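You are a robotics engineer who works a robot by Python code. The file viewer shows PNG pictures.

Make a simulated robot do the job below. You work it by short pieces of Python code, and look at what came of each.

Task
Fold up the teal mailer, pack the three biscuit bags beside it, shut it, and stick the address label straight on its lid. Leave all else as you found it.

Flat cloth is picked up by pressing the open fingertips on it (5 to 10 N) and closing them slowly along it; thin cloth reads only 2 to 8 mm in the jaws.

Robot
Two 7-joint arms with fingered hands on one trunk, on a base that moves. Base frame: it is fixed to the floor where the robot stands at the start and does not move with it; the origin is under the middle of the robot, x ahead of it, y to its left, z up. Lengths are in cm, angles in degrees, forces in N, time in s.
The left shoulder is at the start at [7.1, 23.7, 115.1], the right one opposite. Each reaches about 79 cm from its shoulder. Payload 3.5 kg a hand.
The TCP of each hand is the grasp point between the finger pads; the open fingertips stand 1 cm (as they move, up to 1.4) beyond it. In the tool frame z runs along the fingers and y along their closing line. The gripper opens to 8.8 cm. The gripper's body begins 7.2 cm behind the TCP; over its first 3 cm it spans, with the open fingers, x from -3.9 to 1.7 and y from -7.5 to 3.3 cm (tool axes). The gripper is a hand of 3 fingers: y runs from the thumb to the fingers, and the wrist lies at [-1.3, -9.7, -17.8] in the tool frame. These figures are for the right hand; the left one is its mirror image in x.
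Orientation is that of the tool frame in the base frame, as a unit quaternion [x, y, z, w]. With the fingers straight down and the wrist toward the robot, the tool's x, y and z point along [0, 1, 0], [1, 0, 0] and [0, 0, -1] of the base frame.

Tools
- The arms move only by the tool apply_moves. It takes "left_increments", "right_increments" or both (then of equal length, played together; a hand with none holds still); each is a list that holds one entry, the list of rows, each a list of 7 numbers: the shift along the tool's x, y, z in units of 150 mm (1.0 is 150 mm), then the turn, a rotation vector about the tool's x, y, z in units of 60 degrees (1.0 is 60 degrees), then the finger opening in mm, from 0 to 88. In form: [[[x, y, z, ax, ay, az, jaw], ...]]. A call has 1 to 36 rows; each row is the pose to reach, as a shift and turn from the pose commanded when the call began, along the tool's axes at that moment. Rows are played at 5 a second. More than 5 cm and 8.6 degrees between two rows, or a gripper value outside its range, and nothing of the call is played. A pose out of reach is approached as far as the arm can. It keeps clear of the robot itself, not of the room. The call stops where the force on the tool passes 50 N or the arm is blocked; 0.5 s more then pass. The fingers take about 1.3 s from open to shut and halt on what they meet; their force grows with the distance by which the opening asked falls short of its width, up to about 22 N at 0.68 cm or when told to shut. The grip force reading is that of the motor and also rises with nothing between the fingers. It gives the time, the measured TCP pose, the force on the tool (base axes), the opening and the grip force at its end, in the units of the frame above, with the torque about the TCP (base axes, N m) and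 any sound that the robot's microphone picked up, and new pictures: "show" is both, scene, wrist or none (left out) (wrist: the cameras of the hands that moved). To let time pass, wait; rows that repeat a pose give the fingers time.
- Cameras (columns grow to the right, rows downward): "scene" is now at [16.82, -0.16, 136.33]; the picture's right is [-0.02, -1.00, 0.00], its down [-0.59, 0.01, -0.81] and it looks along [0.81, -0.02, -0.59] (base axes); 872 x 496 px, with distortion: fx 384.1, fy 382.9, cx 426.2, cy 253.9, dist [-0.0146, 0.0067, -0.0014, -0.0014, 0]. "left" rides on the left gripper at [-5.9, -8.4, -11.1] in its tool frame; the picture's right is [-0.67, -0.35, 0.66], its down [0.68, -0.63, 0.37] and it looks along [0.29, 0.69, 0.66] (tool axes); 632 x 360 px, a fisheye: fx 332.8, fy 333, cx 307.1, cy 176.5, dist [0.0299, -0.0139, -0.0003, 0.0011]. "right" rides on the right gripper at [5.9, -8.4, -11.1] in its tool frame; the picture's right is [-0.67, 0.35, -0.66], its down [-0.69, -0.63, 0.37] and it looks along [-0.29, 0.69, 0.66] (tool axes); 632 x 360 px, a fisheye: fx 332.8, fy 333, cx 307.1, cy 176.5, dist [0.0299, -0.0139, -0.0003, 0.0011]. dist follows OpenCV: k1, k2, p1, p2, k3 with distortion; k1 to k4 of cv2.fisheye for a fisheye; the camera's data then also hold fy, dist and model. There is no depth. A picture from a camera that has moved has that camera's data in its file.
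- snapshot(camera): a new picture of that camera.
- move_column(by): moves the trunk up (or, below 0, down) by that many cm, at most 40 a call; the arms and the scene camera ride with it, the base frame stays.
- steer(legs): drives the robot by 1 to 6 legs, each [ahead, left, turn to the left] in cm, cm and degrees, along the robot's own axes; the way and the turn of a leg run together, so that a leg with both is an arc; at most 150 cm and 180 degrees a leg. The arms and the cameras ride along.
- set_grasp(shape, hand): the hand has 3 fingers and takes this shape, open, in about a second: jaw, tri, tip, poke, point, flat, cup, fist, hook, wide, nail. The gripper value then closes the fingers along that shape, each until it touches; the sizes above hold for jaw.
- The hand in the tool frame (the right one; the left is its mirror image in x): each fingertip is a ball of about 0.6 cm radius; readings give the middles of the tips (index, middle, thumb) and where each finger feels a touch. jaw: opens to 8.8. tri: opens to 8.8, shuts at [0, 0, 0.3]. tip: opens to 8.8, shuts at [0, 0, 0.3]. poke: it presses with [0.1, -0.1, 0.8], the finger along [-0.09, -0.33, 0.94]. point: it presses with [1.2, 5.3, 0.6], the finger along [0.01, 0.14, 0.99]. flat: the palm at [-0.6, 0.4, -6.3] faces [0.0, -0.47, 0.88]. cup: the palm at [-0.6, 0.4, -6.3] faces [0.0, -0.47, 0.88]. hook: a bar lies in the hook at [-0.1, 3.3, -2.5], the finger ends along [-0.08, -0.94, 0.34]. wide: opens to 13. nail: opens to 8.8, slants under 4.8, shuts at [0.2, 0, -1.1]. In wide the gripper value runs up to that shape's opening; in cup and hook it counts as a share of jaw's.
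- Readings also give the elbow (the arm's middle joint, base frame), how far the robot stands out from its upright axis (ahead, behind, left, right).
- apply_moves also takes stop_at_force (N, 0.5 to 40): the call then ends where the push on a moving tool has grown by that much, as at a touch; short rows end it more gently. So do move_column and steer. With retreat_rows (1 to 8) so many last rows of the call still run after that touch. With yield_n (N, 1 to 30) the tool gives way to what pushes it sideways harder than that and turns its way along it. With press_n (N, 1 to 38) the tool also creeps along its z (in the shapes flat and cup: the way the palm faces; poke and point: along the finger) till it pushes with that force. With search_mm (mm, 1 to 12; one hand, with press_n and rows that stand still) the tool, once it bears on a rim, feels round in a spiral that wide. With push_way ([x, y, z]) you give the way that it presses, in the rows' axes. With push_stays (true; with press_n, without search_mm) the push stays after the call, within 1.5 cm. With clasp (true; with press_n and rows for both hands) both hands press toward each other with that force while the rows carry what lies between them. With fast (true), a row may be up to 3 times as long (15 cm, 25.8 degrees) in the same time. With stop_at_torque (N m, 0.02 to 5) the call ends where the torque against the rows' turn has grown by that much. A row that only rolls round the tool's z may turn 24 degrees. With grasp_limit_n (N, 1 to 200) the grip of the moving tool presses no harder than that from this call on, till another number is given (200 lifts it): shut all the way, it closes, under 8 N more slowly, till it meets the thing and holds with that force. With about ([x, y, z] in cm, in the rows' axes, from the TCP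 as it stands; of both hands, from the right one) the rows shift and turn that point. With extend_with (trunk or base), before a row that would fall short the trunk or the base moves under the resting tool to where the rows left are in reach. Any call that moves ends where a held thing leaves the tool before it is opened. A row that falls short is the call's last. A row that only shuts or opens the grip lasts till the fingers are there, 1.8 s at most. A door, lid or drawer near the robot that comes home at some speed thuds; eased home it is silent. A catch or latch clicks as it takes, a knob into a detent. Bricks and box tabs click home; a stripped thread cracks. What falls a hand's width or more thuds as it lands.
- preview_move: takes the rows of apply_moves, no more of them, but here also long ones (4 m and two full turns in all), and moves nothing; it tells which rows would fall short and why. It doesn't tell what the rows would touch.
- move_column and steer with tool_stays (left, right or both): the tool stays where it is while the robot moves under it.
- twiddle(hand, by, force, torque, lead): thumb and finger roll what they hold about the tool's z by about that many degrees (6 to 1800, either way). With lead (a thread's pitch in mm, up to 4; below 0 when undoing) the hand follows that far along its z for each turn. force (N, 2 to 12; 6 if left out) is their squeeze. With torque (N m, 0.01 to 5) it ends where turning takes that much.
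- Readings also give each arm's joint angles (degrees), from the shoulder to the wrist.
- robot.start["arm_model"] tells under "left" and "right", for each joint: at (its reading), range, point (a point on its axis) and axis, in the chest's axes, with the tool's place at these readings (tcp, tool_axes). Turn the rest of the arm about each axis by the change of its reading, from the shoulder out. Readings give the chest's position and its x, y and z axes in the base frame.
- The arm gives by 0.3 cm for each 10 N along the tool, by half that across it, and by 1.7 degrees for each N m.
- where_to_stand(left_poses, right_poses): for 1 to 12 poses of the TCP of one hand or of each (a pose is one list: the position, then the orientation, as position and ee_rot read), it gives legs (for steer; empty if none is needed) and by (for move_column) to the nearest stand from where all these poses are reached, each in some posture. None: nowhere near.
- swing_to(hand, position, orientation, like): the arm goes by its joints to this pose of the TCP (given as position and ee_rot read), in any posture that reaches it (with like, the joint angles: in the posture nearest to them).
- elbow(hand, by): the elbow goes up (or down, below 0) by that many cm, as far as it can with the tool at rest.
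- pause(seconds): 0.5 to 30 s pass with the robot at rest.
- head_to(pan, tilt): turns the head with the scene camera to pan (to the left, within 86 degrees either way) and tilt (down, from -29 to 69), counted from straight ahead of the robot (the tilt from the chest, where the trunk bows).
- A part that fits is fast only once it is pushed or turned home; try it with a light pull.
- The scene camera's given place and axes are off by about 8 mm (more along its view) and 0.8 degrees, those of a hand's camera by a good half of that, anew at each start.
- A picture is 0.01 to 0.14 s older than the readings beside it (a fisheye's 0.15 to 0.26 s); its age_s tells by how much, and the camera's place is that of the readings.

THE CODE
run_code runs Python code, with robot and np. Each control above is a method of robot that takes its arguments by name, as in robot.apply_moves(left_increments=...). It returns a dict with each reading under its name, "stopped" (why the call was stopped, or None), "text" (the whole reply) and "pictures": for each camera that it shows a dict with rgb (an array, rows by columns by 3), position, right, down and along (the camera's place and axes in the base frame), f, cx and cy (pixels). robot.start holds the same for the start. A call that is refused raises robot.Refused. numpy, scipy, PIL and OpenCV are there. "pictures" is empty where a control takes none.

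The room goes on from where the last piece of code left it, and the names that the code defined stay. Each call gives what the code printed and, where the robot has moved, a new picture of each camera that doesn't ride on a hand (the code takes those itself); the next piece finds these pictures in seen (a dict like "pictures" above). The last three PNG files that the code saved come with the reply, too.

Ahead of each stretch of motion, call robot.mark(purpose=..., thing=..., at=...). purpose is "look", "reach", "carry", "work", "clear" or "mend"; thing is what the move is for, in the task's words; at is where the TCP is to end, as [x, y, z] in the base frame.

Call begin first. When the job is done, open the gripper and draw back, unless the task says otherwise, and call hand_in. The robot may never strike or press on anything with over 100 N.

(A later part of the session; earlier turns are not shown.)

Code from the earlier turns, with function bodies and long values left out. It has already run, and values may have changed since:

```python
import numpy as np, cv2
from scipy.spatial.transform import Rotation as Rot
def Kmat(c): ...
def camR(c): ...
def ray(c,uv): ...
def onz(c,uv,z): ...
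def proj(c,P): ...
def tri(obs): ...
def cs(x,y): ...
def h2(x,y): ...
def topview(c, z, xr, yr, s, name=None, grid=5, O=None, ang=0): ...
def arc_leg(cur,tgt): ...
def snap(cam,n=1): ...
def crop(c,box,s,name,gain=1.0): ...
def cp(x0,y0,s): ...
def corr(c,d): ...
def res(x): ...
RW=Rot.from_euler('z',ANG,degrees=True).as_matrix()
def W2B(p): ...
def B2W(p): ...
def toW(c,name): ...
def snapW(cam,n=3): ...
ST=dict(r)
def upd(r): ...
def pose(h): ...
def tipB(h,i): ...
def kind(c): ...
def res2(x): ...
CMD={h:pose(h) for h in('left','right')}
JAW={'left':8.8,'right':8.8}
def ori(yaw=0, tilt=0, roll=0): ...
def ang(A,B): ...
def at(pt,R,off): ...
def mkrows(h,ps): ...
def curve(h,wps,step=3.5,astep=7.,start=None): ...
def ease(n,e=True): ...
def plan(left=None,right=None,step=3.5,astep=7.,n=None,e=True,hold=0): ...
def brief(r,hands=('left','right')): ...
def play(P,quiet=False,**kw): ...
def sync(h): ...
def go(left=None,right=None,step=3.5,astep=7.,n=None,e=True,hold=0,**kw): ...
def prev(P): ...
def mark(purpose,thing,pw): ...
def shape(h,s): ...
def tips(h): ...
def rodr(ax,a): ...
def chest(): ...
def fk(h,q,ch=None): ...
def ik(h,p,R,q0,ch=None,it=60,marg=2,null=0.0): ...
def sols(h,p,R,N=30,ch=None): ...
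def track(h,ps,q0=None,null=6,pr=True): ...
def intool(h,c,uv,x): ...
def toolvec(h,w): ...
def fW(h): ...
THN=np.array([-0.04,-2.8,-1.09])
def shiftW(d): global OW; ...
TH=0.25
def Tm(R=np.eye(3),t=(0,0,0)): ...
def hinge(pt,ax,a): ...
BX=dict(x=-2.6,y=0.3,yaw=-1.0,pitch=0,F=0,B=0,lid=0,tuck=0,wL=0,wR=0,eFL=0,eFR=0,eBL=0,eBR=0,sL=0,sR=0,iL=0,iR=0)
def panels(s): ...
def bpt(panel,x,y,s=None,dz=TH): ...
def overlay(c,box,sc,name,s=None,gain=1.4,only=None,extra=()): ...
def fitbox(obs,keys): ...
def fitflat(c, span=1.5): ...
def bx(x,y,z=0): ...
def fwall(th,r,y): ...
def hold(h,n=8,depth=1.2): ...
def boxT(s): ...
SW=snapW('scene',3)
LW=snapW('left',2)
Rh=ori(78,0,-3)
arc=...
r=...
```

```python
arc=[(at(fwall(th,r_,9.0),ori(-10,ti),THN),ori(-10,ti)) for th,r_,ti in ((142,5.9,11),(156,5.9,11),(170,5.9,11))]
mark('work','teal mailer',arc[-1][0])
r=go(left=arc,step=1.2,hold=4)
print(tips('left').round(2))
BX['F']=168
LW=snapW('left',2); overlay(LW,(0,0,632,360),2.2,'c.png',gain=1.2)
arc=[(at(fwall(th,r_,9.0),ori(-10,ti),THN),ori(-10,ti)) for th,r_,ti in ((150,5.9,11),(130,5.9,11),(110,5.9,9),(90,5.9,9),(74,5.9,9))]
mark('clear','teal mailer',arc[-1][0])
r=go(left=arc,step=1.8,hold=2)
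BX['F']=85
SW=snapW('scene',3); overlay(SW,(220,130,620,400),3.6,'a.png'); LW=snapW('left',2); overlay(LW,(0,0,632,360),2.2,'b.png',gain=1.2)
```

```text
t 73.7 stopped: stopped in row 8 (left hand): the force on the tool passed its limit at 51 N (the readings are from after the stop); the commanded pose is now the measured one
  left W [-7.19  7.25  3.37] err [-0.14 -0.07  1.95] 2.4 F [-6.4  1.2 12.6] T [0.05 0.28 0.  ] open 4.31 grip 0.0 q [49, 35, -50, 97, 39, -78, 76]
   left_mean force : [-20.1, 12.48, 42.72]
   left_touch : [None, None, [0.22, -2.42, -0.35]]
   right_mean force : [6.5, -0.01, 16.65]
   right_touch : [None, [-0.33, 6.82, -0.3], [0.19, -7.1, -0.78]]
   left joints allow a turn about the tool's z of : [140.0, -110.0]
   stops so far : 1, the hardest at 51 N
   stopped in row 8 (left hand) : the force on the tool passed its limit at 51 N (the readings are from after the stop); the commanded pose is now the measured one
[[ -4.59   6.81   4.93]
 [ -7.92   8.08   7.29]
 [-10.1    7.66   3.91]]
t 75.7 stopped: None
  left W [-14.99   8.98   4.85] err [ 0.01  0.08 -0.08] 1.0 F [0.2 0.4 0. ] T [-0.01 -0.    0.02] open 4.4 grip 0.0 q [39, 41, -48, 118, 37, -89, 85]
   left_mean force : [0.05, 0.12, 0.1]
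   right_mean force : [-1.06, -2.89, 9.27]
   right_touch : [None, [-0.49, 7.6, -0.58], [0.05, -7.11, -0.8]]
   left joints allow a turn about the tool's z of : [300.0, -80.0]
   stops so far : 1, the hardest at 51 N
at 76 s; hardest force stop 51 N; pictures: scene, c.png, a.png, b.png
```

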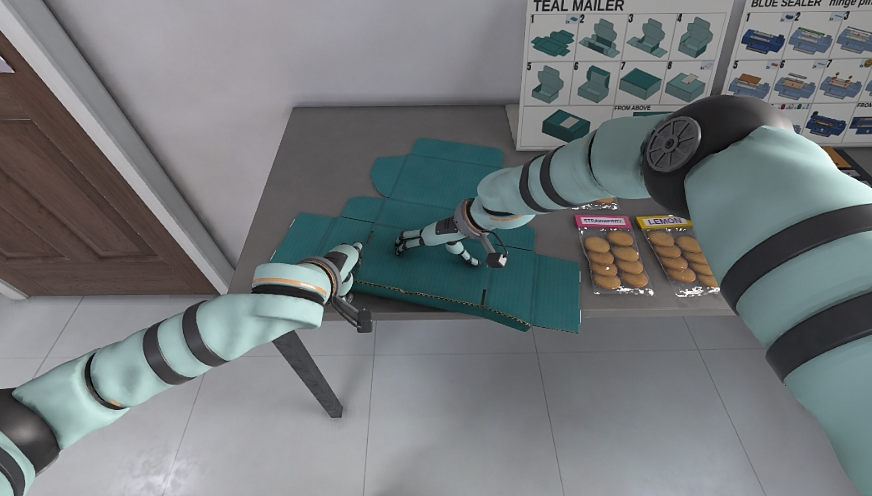

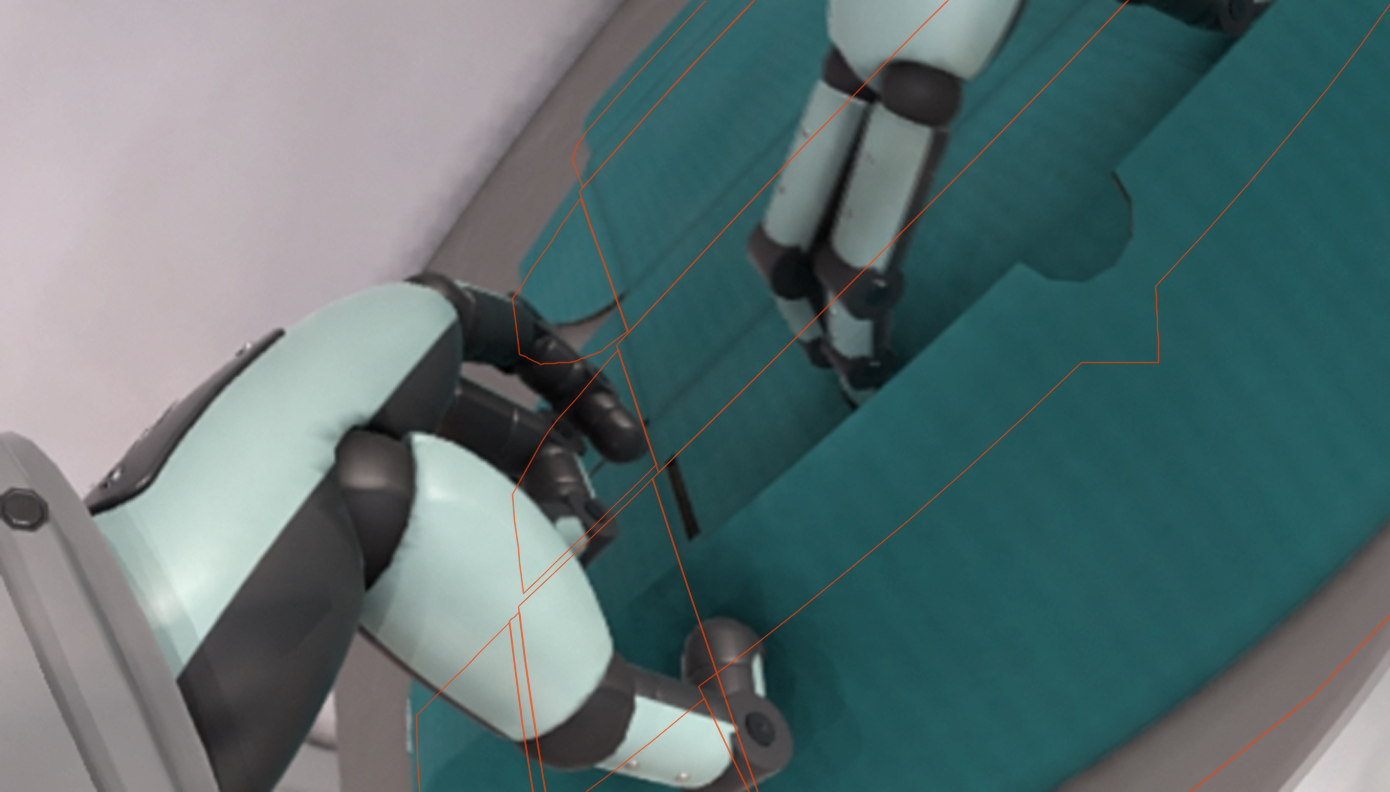

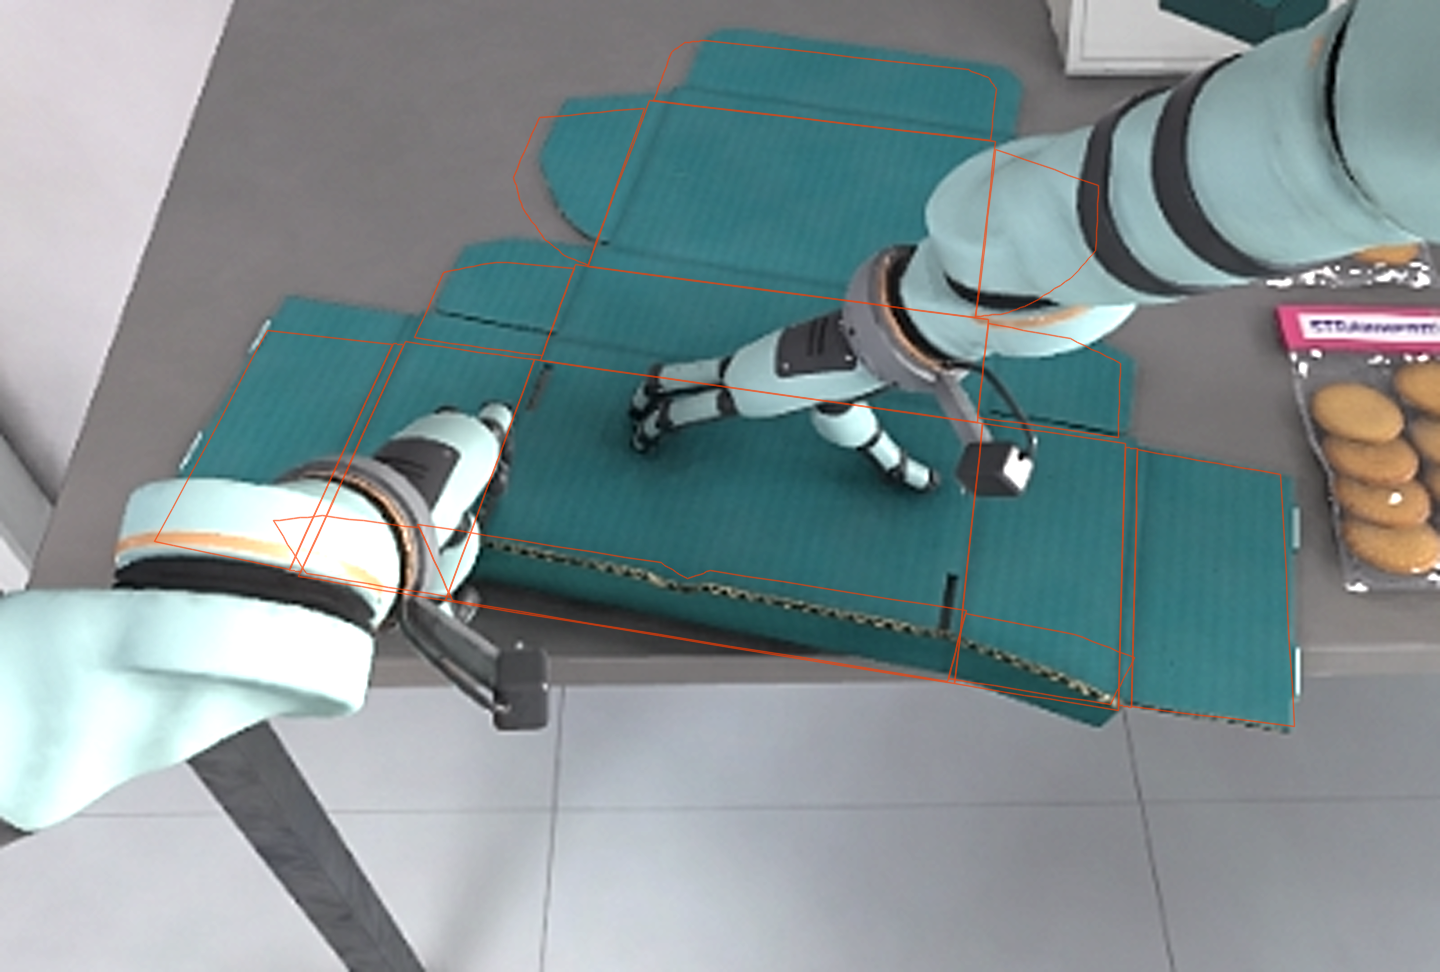

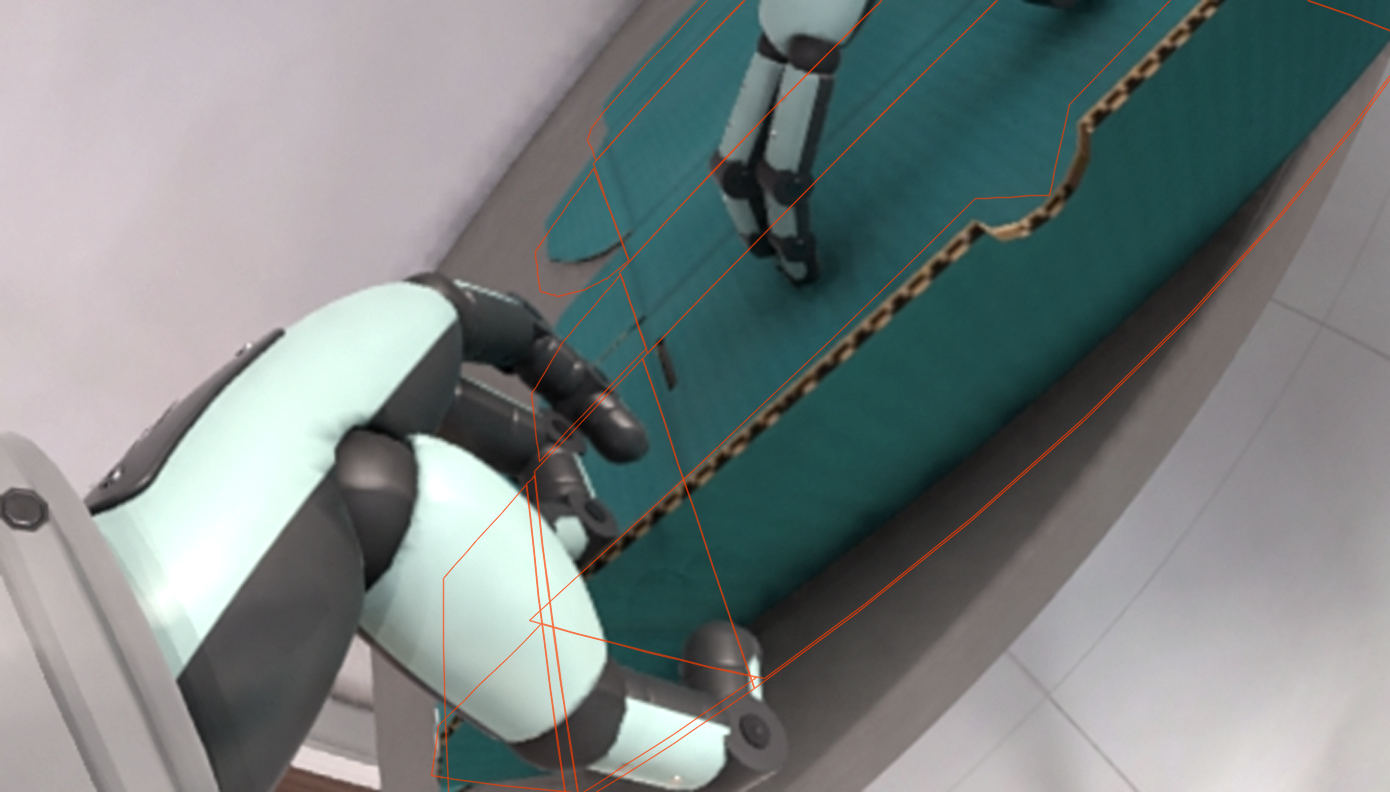

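```python
SW=snapW('scene',8); crop(SW,(430,260,600,350),8,'c.png',1.7)
a=cp(220,130,3.6)
ob=[(SW,a(287,297),'iL',7.05,27),(SW,a(1287,732),'iR',-7.05,-27),(SW,a(1293,478),'iR',7.05,-27),(SW,a(565,100),'wL',27.1,17.3),(SW,a(607,243),'lid',15,11),(SW,a(678,87),'lid',30,10.9),(SW,a(1015,136),'lid',30,-10.9),(SW,a(549,365),'base',5.6,11.4),(SW,a(947,630),'base',-5.6,-11.4),(SW,a(952,576),'base',-2.5,-11.4),(SW,a(962,633),'F',-15,-11.7)]
BX['F']=78
fitbox(ob,['x','y','yaw','F']); BX['eFR']=-12
overlay(SW,(220,130,620,400),3.6,'a.png'); RWc=snapW('right',2); overlay(RWc,(0,0,632,360),2.2,'b.png',gain=1.4)
```

```text
{'x': np.float64(-8.71), 'y': np.float64(-1.75), 'yaw': np.float64(-13.84), 'F': np.float64(72.7)} res [ 1.1  1.1  0.5 -1.4 -1.3 -0.3  0.6  0.3  0.2  1.5 -0.3  0.   1.1  0.3
  0.2  0.8 -1.   0.1  0.3 -0.3 -2.1 -0.2]
at 76 s; pictures: c.png, a.png, b.png
```

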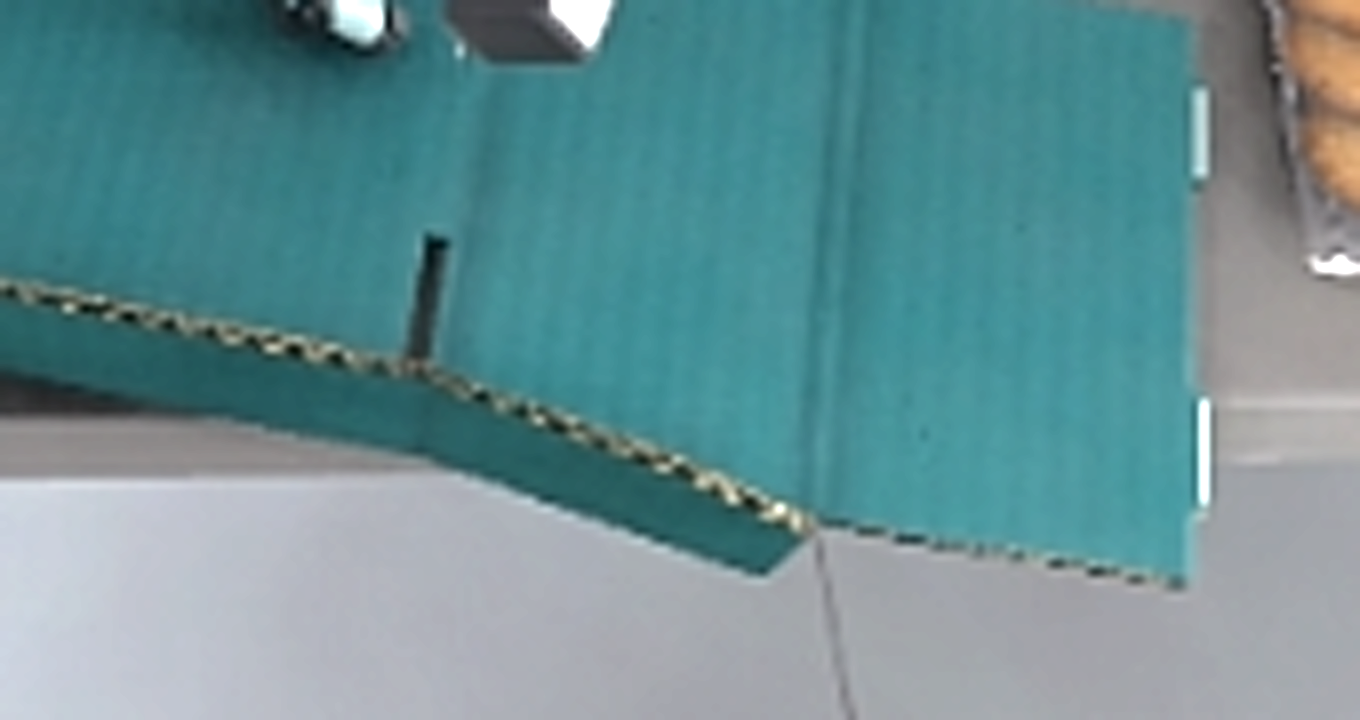

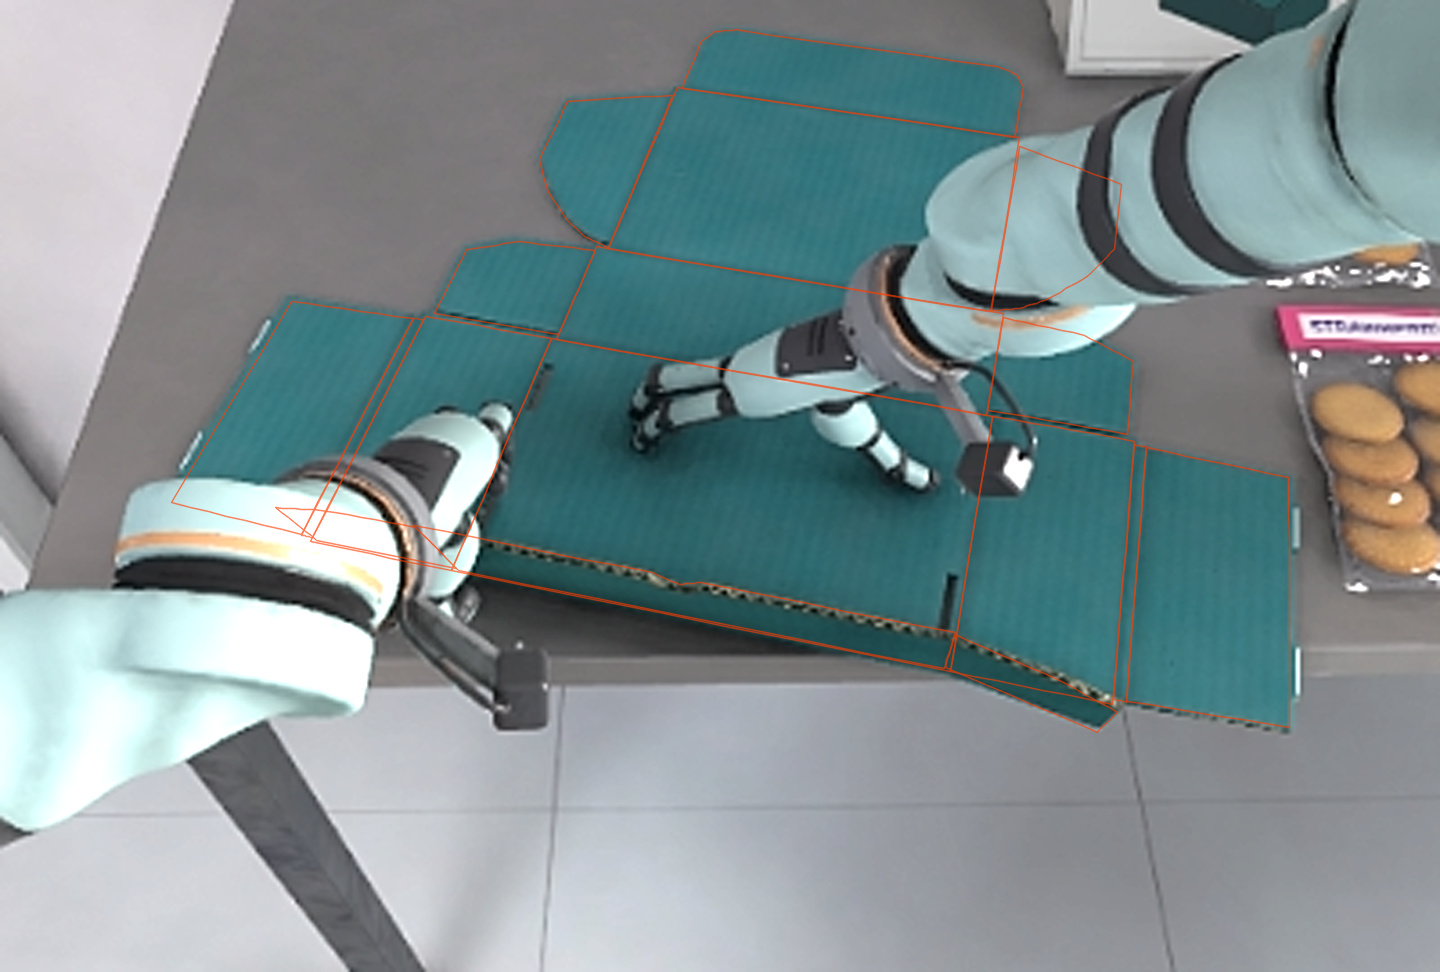

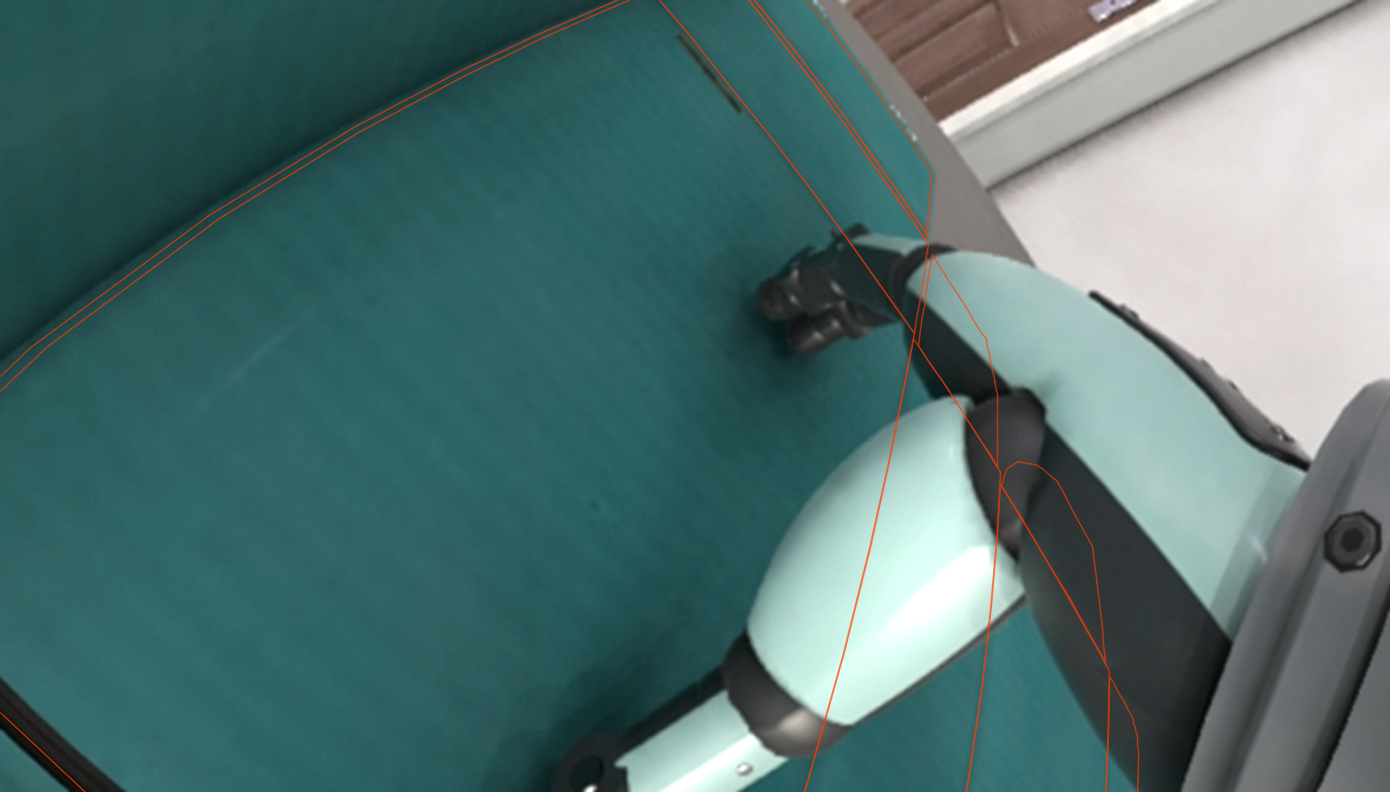

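```python
BX.update(eFL=-5)
def oriB(yaw=0,tilt=0,roll=0): return ori(yaw+BX['yaw'],tilt,roll)
def RzB(): return Rot.from_euler('z',BX['yaw'],degrees=True).as_matrix()
def Rscoop(rho,gam=0,yw=0):
    return RzB()@Rot.from_euler('z',yw,degrees=True).as_matrix()@rodr([0,-1,0],np.radians(rho))@np.array([[1,0,0],[0,0,1],[0,-1,0.]])@rodr([1,0,0],np.radians(gam))
print(Rscoop(25,15).round(2))
FJ=np.array([-0.2,4.95,0.27])
def bwall(th,r,y,off=0.78):
    t=np.radians(th); return bx(7.65+r*np.cos(t)+off*np.sin(t),y,0.125+r*np.sin(t)-off*np.cos(t))
BXs=dict(BX); BX['x']-=2.5
Rs=Rscoop(25)
pre=at(bx(16.6,-19,2.0),Rs,FJ); ins=at(bx(16.6,-9.3,2.0),Rs,FJ)
arcB=[(at(bwall(th,9.0,-9.3),Rscoop(rho,gam),FJ),Rscoop(rho,gam)) for th,rho,gam in[(30,30,5),(55,42,10),(80,52,14),(105,62,14),(125,68,12),(140,72,10)]]
BX.update(BXs)
sync('right'); p0,R0_=CMD['right']
ax=np.array([0,0.602,0.799])
for sg in (1,-1):
    Rm=R0_@rodr(ax,np.radians(sg*85))
    Rw=[(p0+[0,-1,4],R0_,8.8),((p0+pre)/2+[0,0,8],Rm),(pre+[0,0,1],Rs)]
    print(sg,ang(Rm,Rs))
    P=plan(right=Rw+[(ins,Rs)]+arcB); print(len(P['right'])); prev(P)
print(pre,ins)
```

```text
[[ 0.88  0.46  0.12]
 [-0.22  0.15  0.96]
 [ 0.42 -0.88  0.23]]
1 82.6229529839968
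39
every row is in reach
right fingertips at the last pose, as now bent (base frame): [[78.2, 35.3, 84.3], [78.1, 35.5, 83.0], [65.7, 40.4, 88.2]]
-1 111.22827808590017
43
right hand would fall short: row 9, 10, 11, 12, 13, 14, 15, 16 (row 9: joint 5, 7 at its end (1 is at the shoulder); short by 0.8 cm and 8.0 degrees; another posture of the arm reaches the last pose; with extend_with the robot looks for a place from which the rows are in reach)
right fingertips at the last pose, as now bent (base frame): [[78.2, 35.3, 84.3], [78.1, 35.5, 83.0], [65.7, 40.4, 88.2]]
[ -1.5568085  -23.97412103   6.5707472 ] [  0.7633526 -14.5556895   6.5707472]
at 76 s; pictures: scene
```

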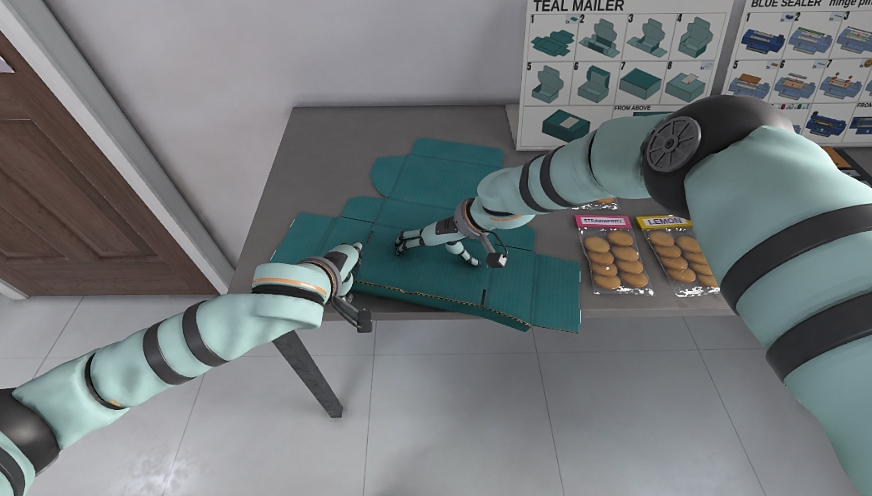

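```python
def hand_spheres(h,shape_,j):
    S=[]
    def cap(n,a_,b_,ra,rb,k=3):
        for t in np.linspace(0,1,k): S.append((n,np.array(a_)*(1-t)+np.array(b_)*t,ra*(1-t)+rb*t))
    y=j/2+0.58
    if shape_=='wide': zt=-1.2 if j>12 else 0.2-1.4*max(0,(j-8.8))/4.2
    else: zt=0.25
    if shape_=='nail':
        f=np.clip((8.8-j)/4,0,1); zt=0.2-1.3*f
        it=(0,y,zt); cap('index',(0.5,2.6,-6.4),(0.2,min(y+1.9*f-1+f*.6,5.3),-3.2),1.0,.8); cap('index',(0.2,min(y+1.9*f-1+f*.6,5.3),-3.2),it,.8,.62,4)
        cap('middle',(-1.3,2.6,-6.7),(-1,2.4,-2.9),1,.8); cap('middle',(-1,2.4,-2.9),(-.7,-.25,-3.95),.8,.62)
        ip=(0,-y-1.7*f+0.5*(1-f),-1.5-0.9*f); cap('thumb',(0,-3.9,-4.6),ip,1.,.8); cap('thumb',ip,(0,-y,zt),.8,.7)
        mcp=(0,-3.9,-4.6)
    else:
        pi_=(0.5,2.6+(y-2.6)*0.5+0.4+max(0,y-5)*.45,-2.9+min(0,zt)*.8); cap('index',(0.6,2.6,-6.4),pi_,1.,.8); cap('index',pi_,(0.5,y,zt),.8,.62,4)
        pm=(-1.1,pi_[1]+1.1,pi_[2]-0.1); cap('middle',(-1.3,2.6,-6.7),pm,1.,.8); cap('middle',pm,(-.9,y,zt+.1),.8,.62,4)
        mcp=(0,-2.0-0.38*y,-4.3+min(0,zt)*.5); cap('thumb',mcp,(0,-y,zt-.1),1.,.68,5)
    cap('thenar',(0.2,-2.3,-8),np.array(mcp)+[0,.4,-1.2],1.5,1.45)
    cap('palm',(-.4,1.4,-7.7),(-.5,-3,-10.6),1.8,2.1,4)
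    cap('wrist',(-1.3,-6.4,-13.4),(-1.3,-10.3,-18.6),3.4,4.2,4)
    for a_ in range(0,360,45): S.append(('ring',np.array([-1.3,-5.5,-12.2])+2.7*(np.cos(np.radians(a_))*np.array([1,0,0])+np.sin(np.radians(a_))*np.array([0,-.8,.6])),.8))
    cap('camera',(2.2,-7,-13),(5,-8.6,-12.4),.8,.8); S.append(('camera',np.array([6.2,-9.1,-11.8]),1.9))
    m=np.array([-1,1,1]) if h=='left' else np.ones(3)
    return [s[0] for s in S],np.array([s[1]*m for s in S]),np.array([s[2] for s in S])
SHP={'left':'nail','right':'wide'}
def pdist(Pl,poly):
    poly=np.array(poly,float); d=np.full(len(Pl),1e9)
    for i in range(len(poly)):
        a_,b_=poly[i],poly[(i+1)%len(poly)]; t=np.clip((Pl[:,:2]-a_)@(b_-a_)/((b_-a_)@(b_-a_)),0,1)
        d=np.minimum(d,np.linalg.norm(Pl[:,:2]-a_-t[:,None]*(b_-a_),axis=1))
    ins=np.array([cv2.pointPolygonTest(poly.astype(np.float32),(float(p_[0]),float(p_[1])),False)>0 for p_ in Pl]); d[ins]=0
    return np.hypot(d,Pl[:,2]-TH/2)-TH/2
OBS={'straw':((-16,-41.3,0),(3,-30.5,2.5)),'pandan':((4,-41,0),(23,-30.5,2.5)),'lemon':((-16,-54,0),(3,-42.8,2.5)),'table':((-18.2,-150,-3),(43,31.7,0)),'card':((23.5,-65,0),(40,-23,30)),'sealer':((-10.5,-76,0),(24,-56.5,10))}
def world_spheres(h,ps,shape_=None):
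    n,C,r_=hand_spheres(h,shape_ or SHP[h],ps[2]); return n,ps[0]+C@ps[1].T,r_
def clear(h,ps,s=None,shape_=None,thr=0.5,other=None):
    n,C,r_=world_spheres(h,ps,shape_); T,G=panels(s or BX); out={}
    def add(k,d):
        for i in np.where(d<thr)[0]: out[(n[i],k)]=min(out.get((n[i],k),9),round(float(d[i]),1))
    for k in G: add(k,pdist((C-T[k][:3,3])@T[k][:3,:3],G[k])-r_)
    for k,(lo,hi) in OBS.items(): add(k,np.linalg.norm(np.maximum(0,np.maximum(np.array(lo)-C,C-np.array(hi))),axis=1)-r_)
    if other is not None:
        o='left' if h=='right' else 'right'; n2,C2,r2=world_spheres(o,other); add('otherhand',(np.linalg.norm(C[:,None]-C2[None],axis=2)-r2).min(1)-r_-1)
    return out
def check(P,s=None,shape_=None,thr=0.5):
    for h,ps in P.items():
        o='left' if h=='right' else 'right'; agg={}
        for i,p_ in enumerate(ps):
            for k,d in clear(h,p_,s[i] if isinstance(s,list) else s,shape_,thr,P[o][i] if o in P else (*CMD[o],JAW[o])).items():
                m=agg.setdefault(k,[9,i,i]); m[0]=min(m[0],d); m[2]=i
        print(h,len(ps),'rows; near:',{f'{a_}-{b_}':v_ for (a_,b_),v_ in agg.items()})
PN=np.array([-0.1,0,-1.1])
Rp=oriB(0,14)
def fmid(th,r,y):
    t=np.radians(th); return bx(-7.65-r*np.cos(t),y,0.125+r*np.sin(t))
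Rm=R0_@rodr(ax,np.radians(85))
pre2=pre+RzB()@[0,-2.5,0.6]
Rw=[(p0+[0,-1,4.5],R0_,8.8),(np.array([-3,-17,14.]),Rm),(pre2,Rs)]
Lw=[(at(fmid(73,5.4,5),oriB(0,12),PN),oriB(0,12)),(at(fmid(73,5.3,-1.5),Rp,PN),Rp)]
P=plan(right=Rw,left=Lw,astep=8.2); check(P); prev(P)
for (p_,R_),th in zip(arcB,(30,55,80,105,125,140)):
    s=dict(BX); s['x']-=2.5; s['B']=th
    print(th,clear('right',(p_,R_,8.8),s,'jaw'))
```

```text
left 25 rows; near: {'middle-F': [0.1, 4, 24]}
right 25 rows; near: {'thumb-base': [0.4, 0, 0], 'middle-straw': [-0.3, 23, 24]}
every row is in reach
left fingertips at the last pose, as now bent (base frame): [[76.8, 47.5, 83.7], [74.1, 50.1, 85.7], [72.2, 50.5, 82.3]]
right fingertips at the last pose, as now bent (base frame): [[83.6, 16.8, 79.0], [82.7, 17.5, 78.3], [78.2, 20.3, 91.6]]
30 {('middle', 'B'): 0.5, ('index', 'lid'): -0.2, ('middle', 'lid'): 0.1, ('index', 'wR'): -0.7, ('middle', 'wR'): 0.1, ('middle', 'eBR'): 0.1}
55 {('middle', 'B'): 0.4, ('index', 'lid'): 0.1, ('middle', 'lid'): -0.1, ('index', 'wR'): -0.7, ('middle', 'wR'): 0.2, ('middle', 'eBR'): 0.2}
80 {('middle', 'B'): 0.3, ('index', 'lid'): 0.3, ('middle', 'lid'): -0.3, ('index', 'wR'): -0.2, ('middle', 'wR'): 0.2, ('middle', 'eBR'): 0.2}
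105 {('middle', 'B'): 0.1, ('index', 'lid'): 0.5, ('middle', 'lid'): -0.4, ('index', 'wR'): 0.0, ('middle', 'wR'): -0.1, ('middle', 'eBR'): 0.2}
125 {('middle', 'B'): -0.1, ('middle', 'lid'): -0.5, ('index', 'wR'): 0.1, ('middle', 'wR'): -0.4, ('palm', 'wR'): 0.2, ('middle', 'eBR'): -0.1}
140 {('middle', 'B'): -0.1, ('middle', 'lid'): -0.6, ('index', 'wR'): 0.2, ('middle', 'wR'): -0.6, ('thenar', 'wR'): -0.2, ('palm', 'wR'): -0.1, ('middle', 'eBR'): -0.1}
at 76 s; pictures: scene
```

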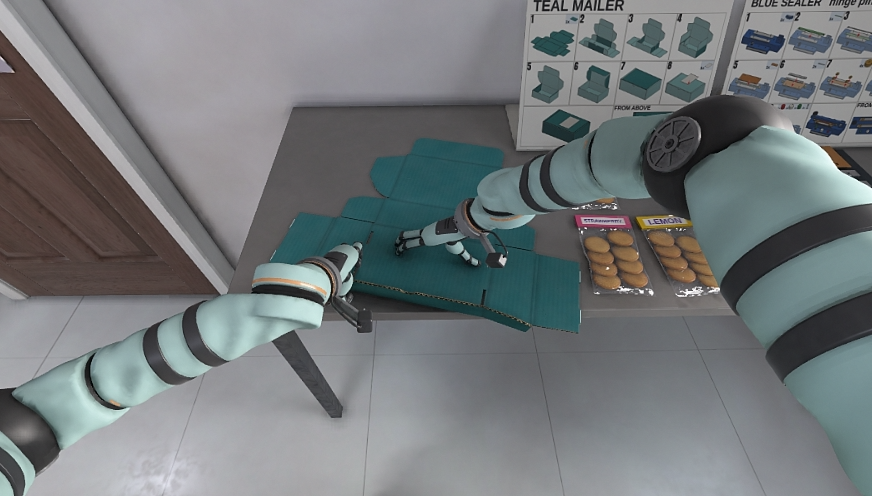

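```python
pre2=pre+RzB()@[0,-1.8,2.0]
Rw=[(p0+[0,-1,4.5],R0_,8.8),(np.array([-3,-17,14.]),Rm),(pre2,Rs)]
Lw=[(at(fmid(73,5.6,5),oriB(0,12),PN),oriB(0,12)),(at(fmid(73,5.6,-1.7),Rp,PN),Rp)]
P=plan(right=Rw,left=Lw,astep=8.2); check(P)
mark('reach','teal mailer',Lw[-1][0])
r=play(P)
r=play({'left':[(*CMD['left'],0.)]},grasp_limit_n=12)
print(ST['left_fingertips'],ST['right_fingertips'])
LW=snapW('left',2); overlay(LW,(0,0,632,360),2.2,'b.png',gain=1.2); RWc=snapW('right',2); overlay(RWc,(0,0,632,360),2.2,'c.png',gain=1.4)
```

```text
left 25 rows; near: {'middle-F': [0.4, 5, 24]}
right 25 rows; near: {'thumb-base': [0.4, 0, 0]}
t 81.7 stopped: None
  left W [-18.02  -1.     4.29] err [-0.16  0.15 -0.12] 0.5 F [-0.2 -0.9 -0.2] T [-0.03 -0.02 -0.05] open 4.4 grip 0.1 q [40, 26, -56, 115, 26, -95, 89]
  right W [ -1.89 -25.69   8.57] err [ 0.1   0.03 -0.  ] 0.3 F [ 1.  -0.1 -0.9] T [ 0.02 -0.03  0.04] open 8.38 grip 0.0 q [88, 56, -127, 65, -129, -46, 35]
   left joints allow a turn about the tool's z of : [80.0, -50.0]
   right joints allow a turn about the tool's z of : [40.0, -100.0]
   stops so far : 1, the hardest at 51 N
t 84.0 stopped: None
  left W [-17.98  -1.01   4.28] err [-0.13  0.14 -0.13] 0.5 F [ 1.2 -0.2  0.4] T [ 0.02 -0.03  0.  ] open 0.0 grip 11.3 q [40, 26, -56, 115, 26, -95, 89]
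   left_mean force : [0.06, -0.05, 0.0]
   left_touch : [[-0.7, -0.14, -0.53], None, [-0.26, -0.46, -1.31]]
   right_mean force : [0.14, 0.12, 0.23]
   left joints allow a turn about the tool's z of : [80.0, -50.0]
   stops so far : 1, the hardest at 51 N
[[-0.33, 0.37, -1.06], [0.73, -0.34, -4.05], [-0.17, -1.01, -1.22]] [[0.44, 4.96, 0.27], [-0.95, 4.94, 0.34], [-0.05, -5.02, 0.07]]
at 84 s; pictures: scene, b.png, c.png
```

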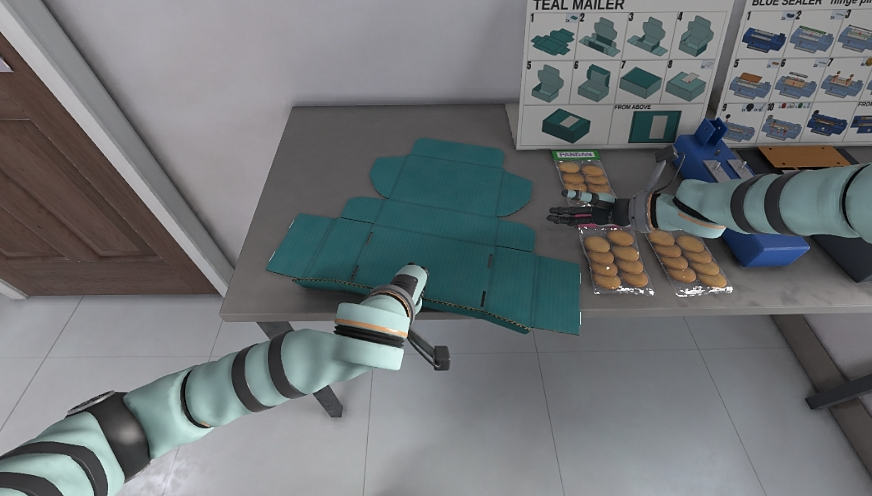

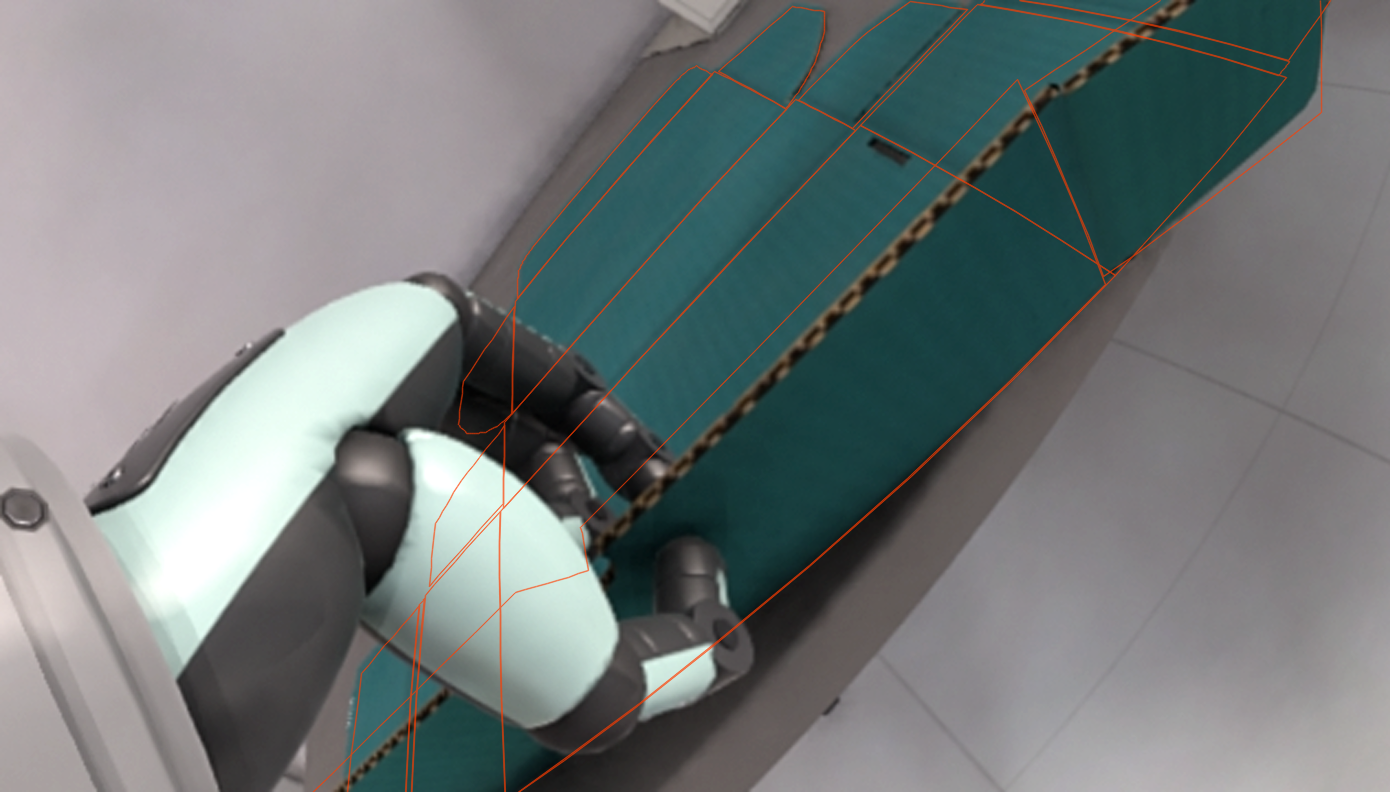

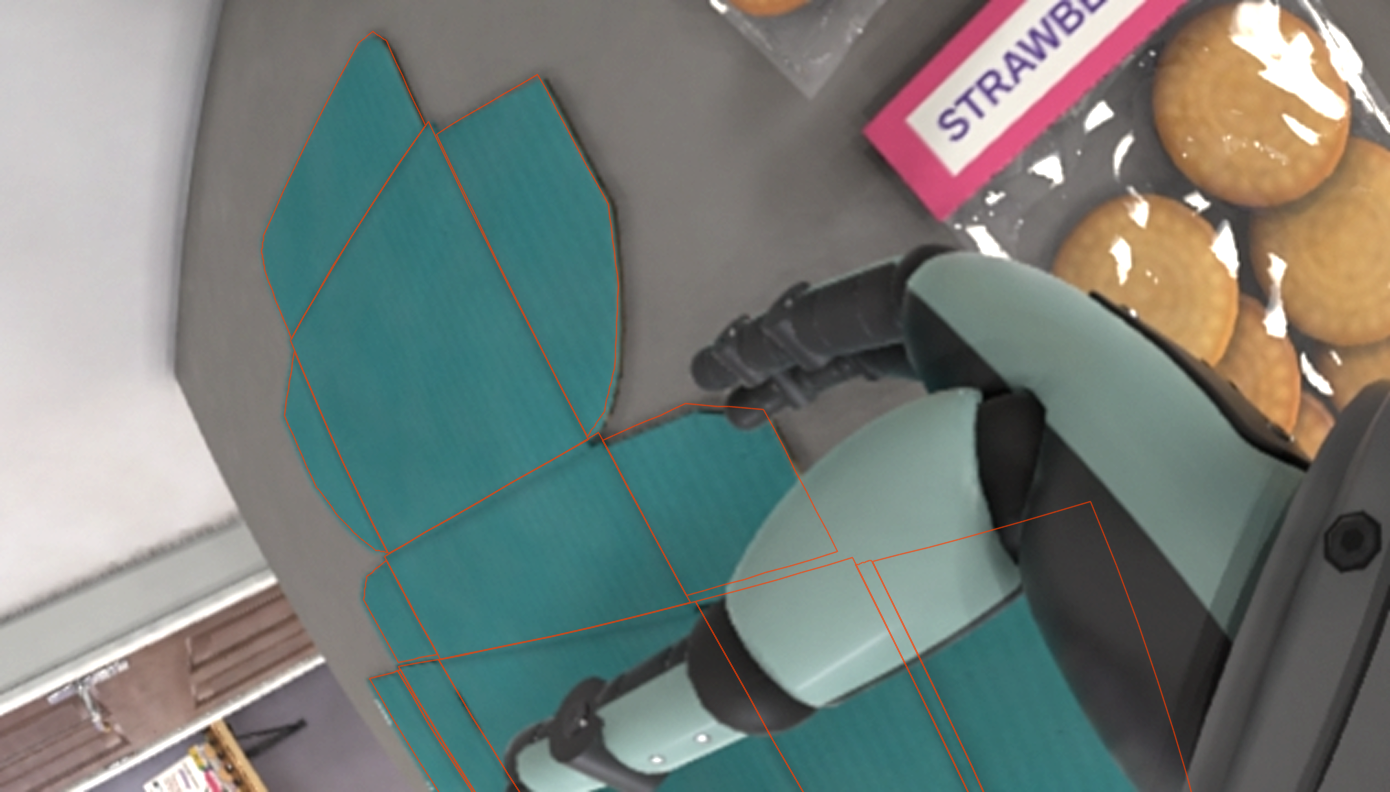

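```python
pin0=CMD['left'][0]+CMD['left'][1]@PN
Rl=oriB(0,3)
mark('work','teal mailer',at(pin0+[0,0,10],Rl,PN))
r=go(left=[(at(pin0+[0,0,10],Rl,PN),Rl,0)],step=2)
BX0=dict(BX)
def boxT(s):
    T=Tm(Rot.from_euler('z',s['yaw'],degrees=True).as_matrix(),(s['x'],s['y'],s.get('z',0)))
    return hinge((-18.2,0,0),(0,-1,0),s['pitch'])@T@hinge((s.get('piv',7.65),0,0),(0,1,0),s.get('pb',0))@hinge((0,0,0),(1,0,0),s.get('roll',0))
BX.update(piv=36.7,pb=12.5,x=BX0['x']-2.6,y=BX0['y']+0.6)
SW=snapW('scene',3); overlay(SW,(220,110,620,380),3.6,'a.png'); RWc=snapW('right',2); overlay(RWc,(0,0,632,360),2.2,'c.png',gain=1.4)
```

```text
t 85.9 stopped: None
  left W [-18.42  -0.93  14.33] err [-0.37  0.17 -0.05] 1.1 F [ 0.1  0.8 -0.5] T [ 0.   -0.04  0.03] open 0.0 grip 12.3 q [47, 17, -39, 120, 60, -130, 93]
   left_touch : [[-0.19, -0.11, -0.9], None, [-0.09, -0.46, -1.09]]
   left joints allow a turn about the tool's z of : [180.0, -40.0]
   stops so far : 1, the hardest at 51 N
at 86 s; pictures: scene, a.png, c.png
```

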